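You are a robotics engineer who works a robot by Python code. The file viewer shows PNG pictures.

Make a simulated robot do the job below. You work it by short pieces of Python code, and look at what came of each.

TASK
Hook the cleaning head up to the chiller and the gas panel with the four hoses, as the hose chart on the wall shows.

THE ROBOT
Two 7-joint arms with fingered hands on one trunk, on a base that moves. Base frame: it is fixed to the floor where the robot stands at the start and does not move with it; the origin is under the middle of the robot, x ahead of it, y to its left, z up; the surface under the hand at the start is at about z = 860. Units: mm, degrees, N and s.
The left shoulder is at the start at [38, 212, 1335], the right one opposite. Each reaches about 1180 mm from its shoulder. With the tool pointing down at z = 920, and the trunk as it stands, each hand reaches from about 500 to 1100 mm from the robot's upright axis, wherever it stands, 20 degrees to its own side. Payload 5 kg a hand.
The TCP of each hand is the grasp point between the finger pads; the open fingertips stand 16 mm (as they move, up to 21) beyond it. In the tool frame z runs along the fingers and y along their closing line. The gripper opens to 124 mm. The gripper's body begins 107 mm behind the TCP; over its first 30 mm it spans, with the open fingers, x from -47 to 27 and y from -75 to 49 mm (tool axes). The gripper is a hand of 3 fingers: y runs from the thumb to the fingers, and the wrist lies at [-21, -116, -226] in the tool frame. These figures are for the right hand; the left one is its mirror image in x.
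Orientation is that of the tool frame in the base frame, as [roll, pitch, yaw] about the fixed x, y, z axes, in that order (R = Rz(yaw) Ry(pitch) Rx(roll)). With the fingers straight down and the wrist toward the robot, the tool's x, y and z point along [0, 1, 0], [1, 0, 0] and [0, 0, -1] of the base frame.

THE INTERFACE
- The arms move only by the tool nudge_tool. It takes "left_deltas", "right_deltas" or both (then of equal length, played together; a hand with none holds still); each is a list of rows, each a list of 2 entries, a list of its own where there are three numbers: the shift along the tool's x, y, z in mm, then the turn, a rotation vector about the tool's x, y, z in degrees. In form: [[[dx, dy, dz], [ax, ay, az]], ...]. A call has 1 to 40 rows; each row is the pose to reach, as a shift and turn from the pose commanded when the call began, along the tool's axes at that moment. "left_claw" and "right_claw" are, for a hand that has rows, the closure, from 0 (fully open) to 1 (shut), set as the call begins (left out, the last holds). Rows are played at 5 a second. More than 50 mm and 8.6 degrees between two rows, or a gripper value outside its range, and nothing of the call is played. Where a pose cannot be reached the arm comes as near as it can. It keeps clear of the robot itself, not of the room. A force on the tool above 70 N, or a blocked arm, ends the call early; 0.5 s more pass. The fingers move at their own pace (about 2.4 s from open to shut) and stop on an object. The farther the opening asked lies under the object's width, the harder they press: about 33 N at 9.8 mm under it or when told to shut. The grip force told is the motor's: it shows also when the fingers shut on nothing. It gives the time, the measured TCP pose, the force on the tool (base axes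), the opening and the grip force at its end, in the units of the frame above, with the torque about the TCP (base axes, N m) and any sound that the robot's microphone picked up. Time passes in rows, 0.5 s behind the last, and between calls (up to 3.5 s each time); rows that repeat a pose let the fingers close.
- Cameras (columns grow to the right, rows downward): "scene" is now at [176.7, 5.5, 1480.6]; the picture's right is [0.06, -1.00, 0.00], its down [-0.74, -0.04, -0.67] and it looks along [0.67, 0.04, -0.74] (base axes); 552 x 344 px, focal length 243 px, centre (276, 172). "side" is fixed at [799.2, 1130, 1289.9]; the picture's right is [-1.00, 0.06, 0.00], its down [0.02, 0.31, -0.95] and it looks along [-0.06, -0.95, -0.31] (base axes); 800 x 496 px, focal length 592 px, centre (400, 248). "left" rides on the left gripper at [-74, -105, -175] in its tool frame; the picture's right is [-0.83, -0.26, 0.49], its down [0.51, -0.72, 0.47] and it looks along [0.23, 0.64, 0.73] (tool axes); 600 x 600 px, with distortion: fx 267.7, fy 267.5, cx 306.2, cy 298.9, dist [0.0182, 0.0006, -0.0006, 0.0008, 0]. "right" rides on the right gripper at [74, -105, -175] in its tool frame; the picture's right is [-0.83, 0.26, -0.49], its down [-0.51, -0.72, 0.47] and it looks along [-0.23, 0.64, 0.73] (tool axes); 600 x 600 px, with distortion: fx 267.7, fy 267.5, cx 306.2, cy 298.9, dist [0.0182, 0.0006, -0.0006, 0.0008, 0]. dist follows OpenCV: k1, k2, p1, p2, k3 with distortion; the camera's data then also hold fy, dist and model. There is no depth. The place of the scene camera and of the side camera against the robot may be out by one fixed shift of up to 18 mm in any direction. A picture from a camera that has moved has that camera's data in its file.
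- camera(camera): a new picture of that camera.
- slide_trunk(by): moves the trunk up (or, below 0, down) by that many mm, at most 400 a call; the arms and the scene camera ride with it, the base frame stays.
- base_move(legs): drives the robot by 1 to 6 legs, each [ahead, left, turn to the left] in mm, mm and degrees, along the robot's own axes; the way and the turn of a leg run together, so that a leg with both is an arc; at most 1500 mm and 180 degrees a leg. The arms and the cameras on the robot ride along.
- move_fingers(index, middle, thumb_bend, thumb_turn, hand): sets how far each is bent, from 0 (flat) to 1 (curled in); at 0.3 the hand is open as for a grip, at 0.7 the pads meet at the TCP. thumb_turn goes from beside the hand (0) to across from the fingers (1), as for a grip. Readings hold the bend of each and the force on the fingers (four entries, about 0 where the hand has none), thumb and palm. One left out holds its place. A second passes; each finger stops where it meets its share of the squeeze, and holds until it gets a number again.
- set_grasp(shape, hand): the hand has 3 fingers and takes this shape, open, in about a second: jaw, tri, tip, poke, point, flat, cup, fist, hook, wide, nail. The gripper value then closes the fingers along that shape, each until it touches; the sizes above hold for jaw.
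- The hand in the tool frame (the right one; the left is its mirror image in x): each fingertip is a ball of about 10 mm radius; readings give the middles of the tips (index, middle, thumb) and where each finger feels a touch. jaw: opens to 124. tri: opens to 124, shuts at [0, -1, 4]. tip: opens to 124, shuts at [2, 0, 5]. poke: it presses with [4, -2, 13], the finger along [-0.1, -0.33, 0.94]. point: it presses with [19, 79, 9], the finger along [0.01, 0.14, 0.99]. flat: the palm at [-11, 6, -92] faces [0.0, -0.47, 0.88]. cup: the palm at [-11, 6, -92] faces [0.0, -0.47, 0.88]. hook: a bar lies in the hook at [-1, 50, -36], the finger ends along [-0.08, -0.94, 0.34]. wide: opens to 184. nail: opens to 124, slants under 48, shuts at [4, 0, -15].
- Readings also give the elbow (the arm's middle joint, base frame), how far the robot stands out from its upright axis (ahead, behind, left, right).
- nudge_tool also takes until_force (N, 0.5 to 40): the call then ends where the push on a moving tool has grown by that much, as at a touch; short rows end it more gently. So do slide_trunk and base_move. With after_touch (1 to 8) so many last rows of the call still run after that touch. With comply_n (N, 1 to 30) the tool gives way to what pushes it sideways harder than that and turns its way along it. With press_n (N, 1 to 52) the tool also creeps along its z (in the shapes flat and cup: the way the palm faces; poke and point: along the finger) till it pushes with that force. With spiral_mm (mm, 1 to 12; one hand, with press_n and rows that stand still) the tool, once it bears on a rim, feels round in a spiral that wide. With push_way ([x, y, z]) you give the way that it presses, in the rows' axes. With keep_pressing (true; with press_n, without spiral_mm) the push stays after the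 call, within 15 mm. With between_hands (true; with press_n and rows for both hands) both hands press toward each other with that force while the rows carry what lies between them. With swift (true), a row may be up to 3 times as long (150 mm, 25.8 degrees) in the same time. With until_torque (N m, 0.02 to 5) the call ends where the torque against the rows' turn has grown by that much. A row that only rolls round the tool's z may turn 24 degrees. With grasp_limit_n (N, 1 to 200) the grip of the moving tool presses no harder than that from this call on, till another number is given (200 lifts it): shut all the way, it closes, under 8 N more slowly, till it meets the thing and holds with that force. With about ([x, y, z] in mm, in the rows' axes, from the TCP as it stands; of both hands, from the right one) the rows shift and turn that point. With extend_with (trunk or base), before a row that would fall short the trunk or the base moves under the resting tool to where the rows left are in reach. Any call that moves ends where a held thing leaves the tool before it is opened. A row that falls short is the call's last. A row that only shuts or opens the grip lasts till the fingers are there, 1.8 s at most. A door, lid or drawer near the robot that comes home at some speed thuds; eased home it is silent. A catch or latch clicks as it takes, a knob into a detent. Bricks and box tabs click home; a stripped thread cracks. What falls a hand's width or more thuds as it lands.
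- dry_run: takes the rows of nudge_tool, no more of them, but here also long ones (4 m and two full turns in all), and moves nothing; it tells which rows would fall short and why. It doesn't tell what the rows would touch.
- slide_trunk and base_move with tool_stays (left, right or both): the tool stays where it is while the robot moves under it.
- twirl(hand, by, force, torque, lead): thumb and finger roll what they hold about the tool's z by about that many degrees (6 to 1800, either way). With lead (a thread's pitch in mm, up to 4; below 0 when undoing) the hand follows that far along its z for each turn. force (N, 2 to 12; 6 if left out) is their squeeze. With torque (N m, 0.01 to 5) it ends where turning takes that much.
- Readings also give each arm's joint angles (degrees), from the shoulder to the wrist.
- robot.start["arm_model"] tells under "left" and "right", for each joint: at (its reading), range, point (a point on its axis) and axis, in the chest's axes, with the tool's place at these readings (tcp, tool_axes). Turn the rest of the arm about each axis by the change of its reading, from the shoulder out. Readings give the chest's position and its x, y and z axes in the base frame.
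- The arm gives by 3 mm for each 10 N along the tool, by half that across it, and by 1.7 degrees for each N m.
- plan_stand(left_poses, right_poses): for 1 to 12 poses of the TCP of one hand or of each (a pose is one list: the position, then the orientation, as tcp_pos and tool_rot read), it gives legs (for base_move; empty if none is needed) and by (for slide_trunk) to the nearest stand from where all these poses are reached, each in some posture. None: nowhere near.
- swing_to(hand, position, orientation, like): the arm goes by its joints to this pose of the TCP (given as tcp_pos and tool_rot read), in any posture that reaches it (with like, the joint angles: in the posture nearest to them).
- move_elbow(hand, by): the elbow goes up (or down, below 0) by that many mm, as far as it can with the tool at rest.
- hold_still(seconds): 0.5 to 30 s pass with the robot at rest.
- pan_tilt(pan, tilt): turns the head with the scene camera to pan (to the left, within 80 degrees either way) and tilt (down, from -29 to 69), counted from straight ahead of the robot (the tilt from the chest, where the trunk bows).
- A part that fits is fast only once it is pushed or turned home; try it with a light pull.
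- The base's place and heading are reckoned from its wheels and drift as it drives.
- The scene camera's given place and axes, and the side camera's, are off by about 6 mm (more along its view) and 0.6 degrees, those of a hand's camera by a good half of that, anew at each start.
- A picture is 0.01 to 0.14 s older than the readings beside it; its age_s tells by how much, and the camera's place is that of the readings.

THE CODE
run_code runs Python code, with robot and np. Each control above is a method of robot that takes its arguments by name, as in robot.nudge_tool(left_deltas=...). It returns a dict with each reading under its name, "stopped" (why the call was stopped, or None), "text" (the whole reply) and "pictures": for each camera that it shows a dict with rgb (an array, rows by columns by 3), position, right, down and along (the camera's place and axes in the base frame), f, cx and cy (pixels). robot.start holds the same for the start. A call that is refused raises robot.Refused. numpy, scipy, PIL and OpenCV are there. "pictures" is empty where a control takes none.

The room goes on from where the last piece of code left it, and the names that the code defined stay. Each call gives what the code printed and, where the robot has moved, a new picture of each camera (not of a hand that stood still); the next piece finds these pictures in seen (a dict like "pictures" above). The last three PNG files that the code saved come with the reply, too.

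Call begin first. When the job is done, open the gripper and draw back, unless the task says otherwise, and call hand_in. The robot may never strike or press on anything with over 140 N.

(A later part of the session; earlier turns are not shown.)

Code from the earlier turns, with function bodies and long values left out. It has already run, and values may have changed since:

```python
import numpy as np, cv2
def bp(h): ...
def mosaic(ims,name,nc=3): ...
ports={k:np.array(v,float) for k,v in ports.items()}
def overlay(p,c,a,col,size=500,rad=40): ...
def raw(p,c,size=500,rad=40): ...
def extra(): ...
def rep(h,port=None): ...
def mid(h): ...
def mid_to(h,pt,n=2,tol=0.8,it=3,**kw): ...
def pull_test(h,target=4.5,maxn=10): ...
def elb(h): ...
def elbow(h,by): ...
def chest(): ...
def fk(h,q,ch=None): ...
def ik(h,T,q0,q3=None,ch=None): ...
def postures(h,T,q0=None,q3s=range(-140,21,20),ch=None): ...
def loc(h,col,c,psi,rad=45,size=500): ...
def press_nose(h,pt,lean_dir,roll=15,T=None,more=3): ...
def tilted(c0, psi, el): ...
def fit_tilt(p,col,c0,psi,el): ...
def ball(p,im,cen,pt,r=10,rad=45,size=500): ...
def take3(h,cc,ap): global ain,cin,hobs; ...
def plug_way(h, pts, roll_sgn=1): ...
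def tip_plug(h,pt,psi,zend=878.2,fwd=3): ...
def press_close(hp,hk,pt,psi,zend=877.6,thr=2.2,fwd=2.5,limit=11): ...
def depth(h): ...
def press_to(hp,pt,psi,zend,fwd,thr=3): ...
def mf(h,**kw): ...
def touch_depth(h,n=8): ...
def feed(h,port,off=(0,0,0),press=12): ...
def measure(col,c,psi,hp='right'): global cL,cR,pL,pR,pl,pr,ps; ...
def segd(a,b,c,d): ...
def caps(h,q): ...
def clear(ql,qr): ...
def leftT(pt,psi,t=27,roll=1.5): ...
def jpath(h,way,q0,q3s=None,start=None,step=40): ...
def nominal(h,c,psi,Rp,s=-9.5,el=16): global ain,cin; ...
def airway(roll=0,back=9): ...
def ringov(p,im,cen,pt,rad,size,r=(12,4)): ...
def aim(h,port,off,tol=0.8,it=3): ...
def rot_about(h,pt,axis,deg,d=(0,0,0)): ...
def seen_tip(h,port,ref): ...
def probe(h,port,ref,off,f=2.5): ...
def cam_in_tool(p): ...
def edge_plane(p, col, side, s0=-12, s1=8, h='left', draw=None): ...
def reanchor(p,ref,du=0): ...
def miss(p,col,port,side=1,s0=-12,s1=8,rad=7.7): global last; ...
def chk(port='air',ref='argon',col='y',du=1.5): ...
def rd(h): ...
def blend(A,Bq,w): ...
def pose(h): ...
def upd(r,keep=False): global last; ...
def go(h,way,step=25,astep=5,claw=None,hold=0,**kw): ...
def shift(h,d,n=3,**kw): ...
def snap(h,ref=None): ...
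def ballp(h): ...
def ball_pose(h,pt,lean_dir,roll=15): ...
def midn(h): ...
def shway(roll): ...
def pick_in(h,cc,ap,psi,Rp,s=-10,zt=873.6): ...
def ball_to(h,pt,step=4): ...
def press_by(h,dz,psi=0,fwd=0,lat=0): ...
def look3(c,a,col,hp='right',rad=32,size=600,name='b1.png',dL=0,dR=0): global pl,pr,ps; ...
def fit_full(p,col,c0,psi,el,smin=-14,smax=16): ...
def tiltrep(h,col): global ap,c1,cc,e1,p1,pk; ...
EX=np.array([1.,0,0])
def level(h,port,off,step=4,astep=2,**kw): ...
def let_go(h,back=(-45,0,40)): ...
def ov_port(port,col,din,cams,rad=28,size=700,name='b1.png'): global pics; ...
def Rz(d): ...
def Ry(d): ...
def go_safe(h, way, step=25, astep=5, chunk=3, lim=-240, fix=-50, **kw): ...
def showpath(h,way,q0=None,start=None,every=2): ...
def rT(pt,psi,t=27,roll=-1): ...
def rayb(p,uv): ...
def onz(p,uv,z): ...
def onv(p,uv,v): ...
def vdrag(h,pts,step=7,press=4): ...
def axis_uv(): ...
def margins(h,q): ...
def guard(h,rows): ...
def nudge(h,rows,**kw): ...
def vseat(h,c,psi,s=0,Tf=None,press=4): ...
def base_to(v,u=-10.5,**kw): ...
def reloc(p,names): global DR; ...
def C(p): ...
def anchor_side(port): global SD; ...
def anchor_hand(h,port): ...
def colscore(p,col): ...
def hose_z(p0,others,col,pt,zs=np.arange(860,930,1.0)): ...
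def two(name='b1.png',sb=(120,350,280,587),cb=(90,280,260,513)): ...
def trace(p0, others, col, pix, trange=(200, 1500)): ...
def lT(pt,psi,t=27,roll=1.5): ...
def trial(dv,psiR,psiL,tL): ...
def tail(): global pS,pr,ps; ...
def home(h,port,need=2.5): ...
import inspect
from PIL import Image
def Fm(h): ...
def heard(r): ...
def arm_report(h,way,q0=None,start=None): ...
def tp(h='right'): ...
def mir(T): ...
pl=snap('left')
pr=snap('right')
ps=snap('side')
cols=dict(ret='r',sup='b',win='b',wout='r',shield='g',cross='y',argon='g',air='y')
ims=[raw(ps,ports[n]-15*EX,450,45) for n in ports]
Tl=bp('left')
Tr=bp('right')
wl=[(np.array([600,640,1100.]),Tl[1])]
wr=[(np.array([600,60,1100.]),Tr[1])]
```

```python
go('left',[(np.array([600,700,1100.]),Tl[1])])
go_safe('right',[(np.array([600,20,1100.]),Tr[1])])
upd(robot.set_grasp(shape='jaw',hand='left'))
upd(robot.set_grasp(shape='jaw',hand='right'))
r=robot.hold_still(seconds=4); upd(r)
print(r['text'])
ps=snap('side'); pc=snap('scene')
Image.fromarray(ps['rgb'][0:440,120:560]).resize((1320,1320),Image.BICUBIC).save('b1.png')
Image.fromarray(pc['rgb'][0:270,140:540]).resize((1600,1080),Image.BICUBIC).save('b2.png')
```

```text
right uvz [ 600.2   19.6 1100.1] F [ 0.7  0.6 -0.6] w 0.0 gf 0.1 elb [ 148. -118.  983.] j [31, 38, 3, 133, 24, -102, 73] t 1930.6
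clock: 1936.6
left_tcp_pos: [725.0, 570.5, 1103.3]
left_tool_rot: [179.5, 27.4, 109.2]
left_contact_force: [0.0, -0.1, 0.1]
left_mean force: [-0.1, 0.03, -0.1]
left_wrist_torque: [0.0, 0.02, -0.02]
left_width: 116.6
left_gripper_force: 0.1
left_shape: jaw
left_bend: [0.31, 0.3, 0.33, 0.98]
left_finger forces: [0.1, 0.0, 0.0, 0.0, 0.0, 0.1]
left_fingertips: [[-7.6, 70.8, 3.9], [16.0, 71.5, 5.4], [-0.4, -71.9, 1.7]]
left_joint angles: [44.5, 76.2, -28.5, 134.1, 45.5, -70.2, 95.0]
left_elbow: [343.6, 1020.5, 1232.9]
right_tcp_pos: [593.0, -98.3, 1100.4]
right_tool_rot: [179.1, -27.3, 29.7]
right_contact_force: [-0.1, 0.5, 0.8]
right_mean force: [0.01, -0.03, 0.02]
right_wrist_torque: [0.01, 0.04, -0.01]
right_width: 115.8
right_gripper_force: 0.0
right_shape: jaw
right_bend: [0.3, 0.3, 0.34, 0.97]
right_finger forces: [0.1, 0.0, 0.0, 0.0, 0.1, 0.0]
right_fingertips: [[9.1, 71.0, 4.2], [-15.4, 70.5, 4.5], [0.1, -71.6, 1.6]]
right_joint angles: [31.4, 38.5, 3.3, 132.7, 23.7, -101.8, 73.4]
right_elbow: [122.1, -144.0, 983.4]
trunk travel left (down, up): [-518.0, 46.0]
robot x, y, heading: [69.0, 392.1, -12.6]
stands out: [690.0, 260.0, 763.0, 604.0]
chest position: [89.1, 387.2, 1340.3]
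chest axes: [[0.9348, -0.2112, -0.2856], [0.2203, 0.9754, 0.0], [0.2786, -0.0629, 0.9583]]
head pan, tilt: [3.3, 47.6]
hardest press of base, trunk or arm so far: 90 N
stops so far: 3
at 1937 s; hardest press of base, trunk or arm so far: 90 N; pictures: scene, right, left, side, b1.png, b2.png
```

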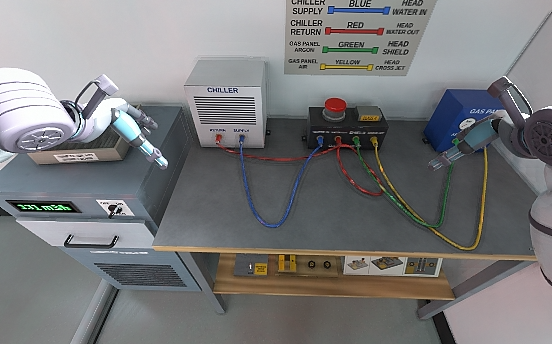

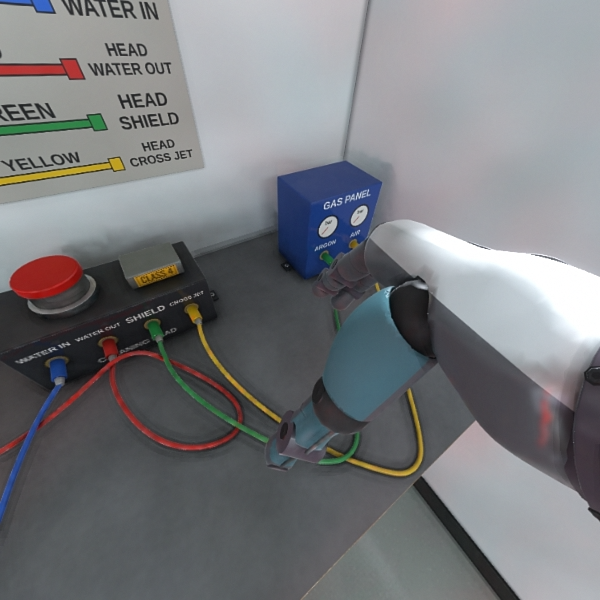

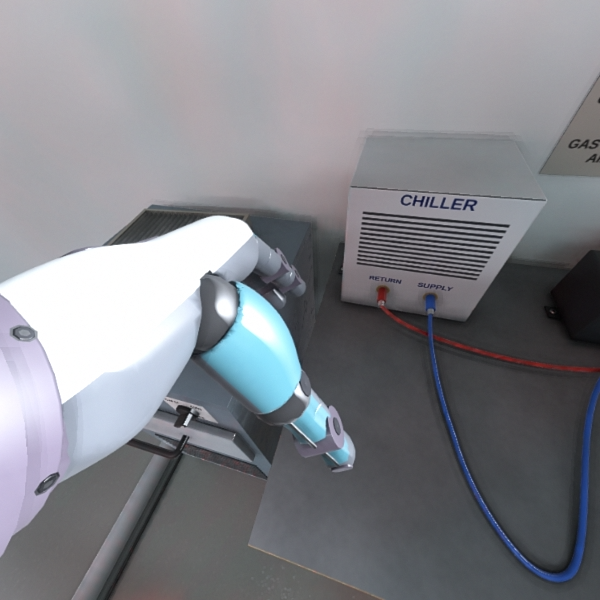

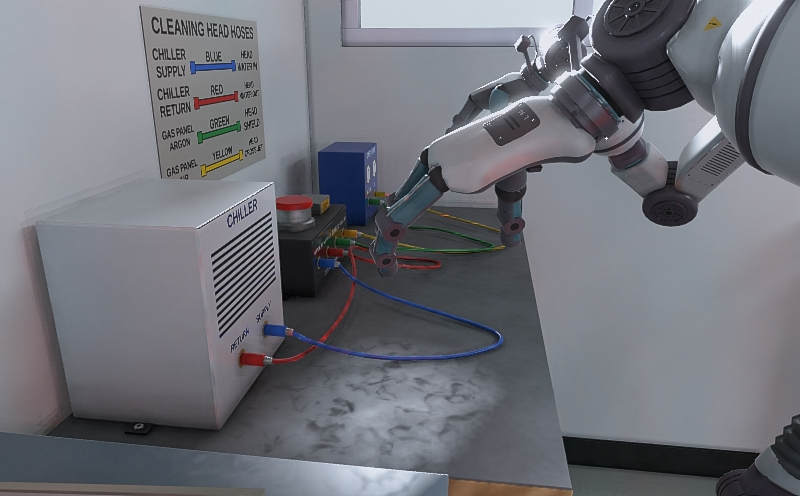

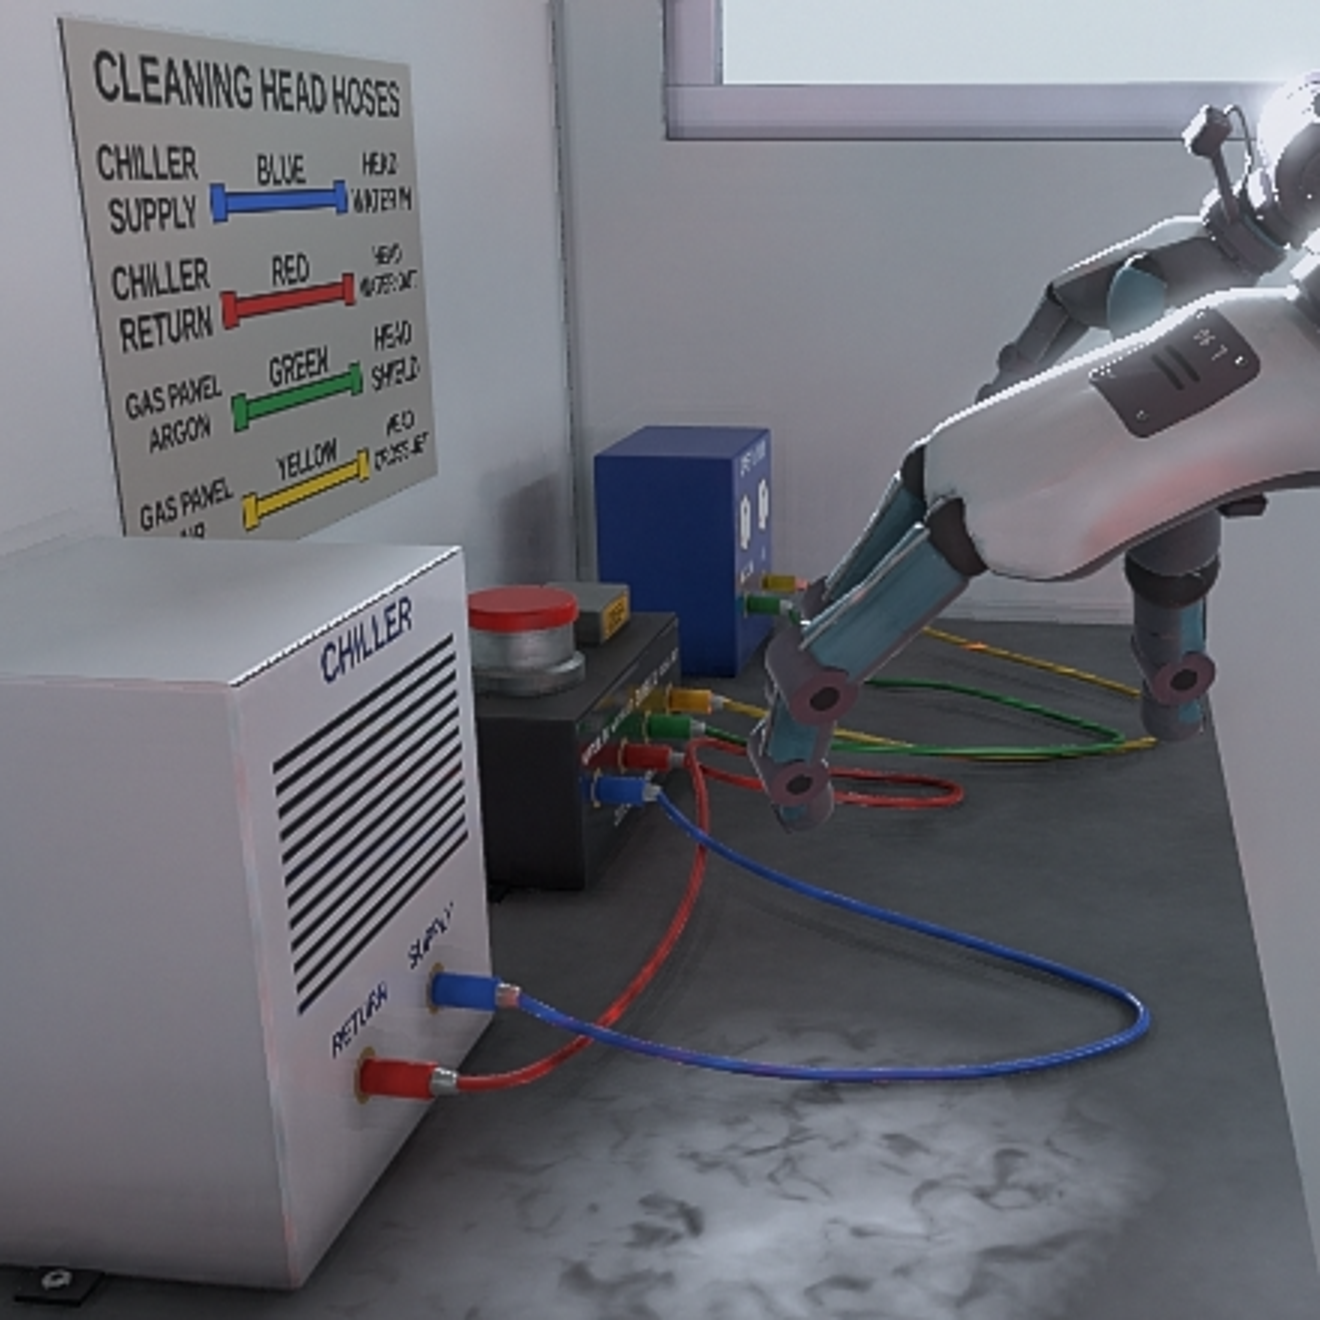

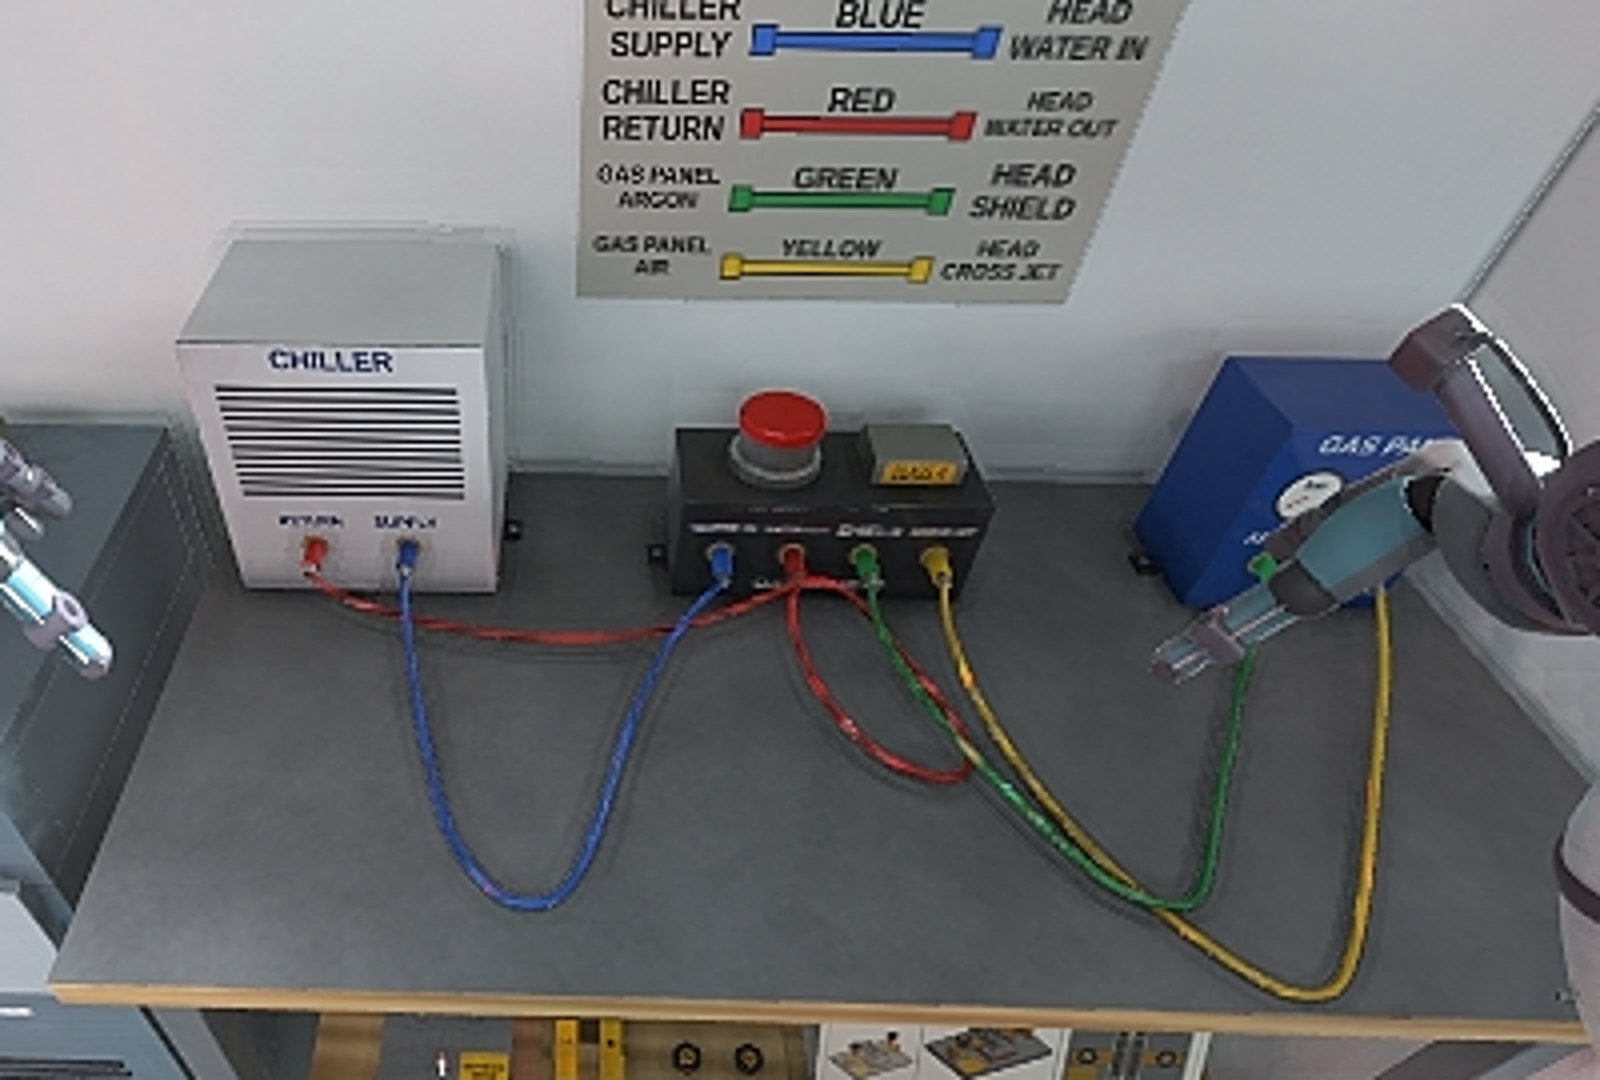

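Request:
hand_in()

```text
Handed in.
```

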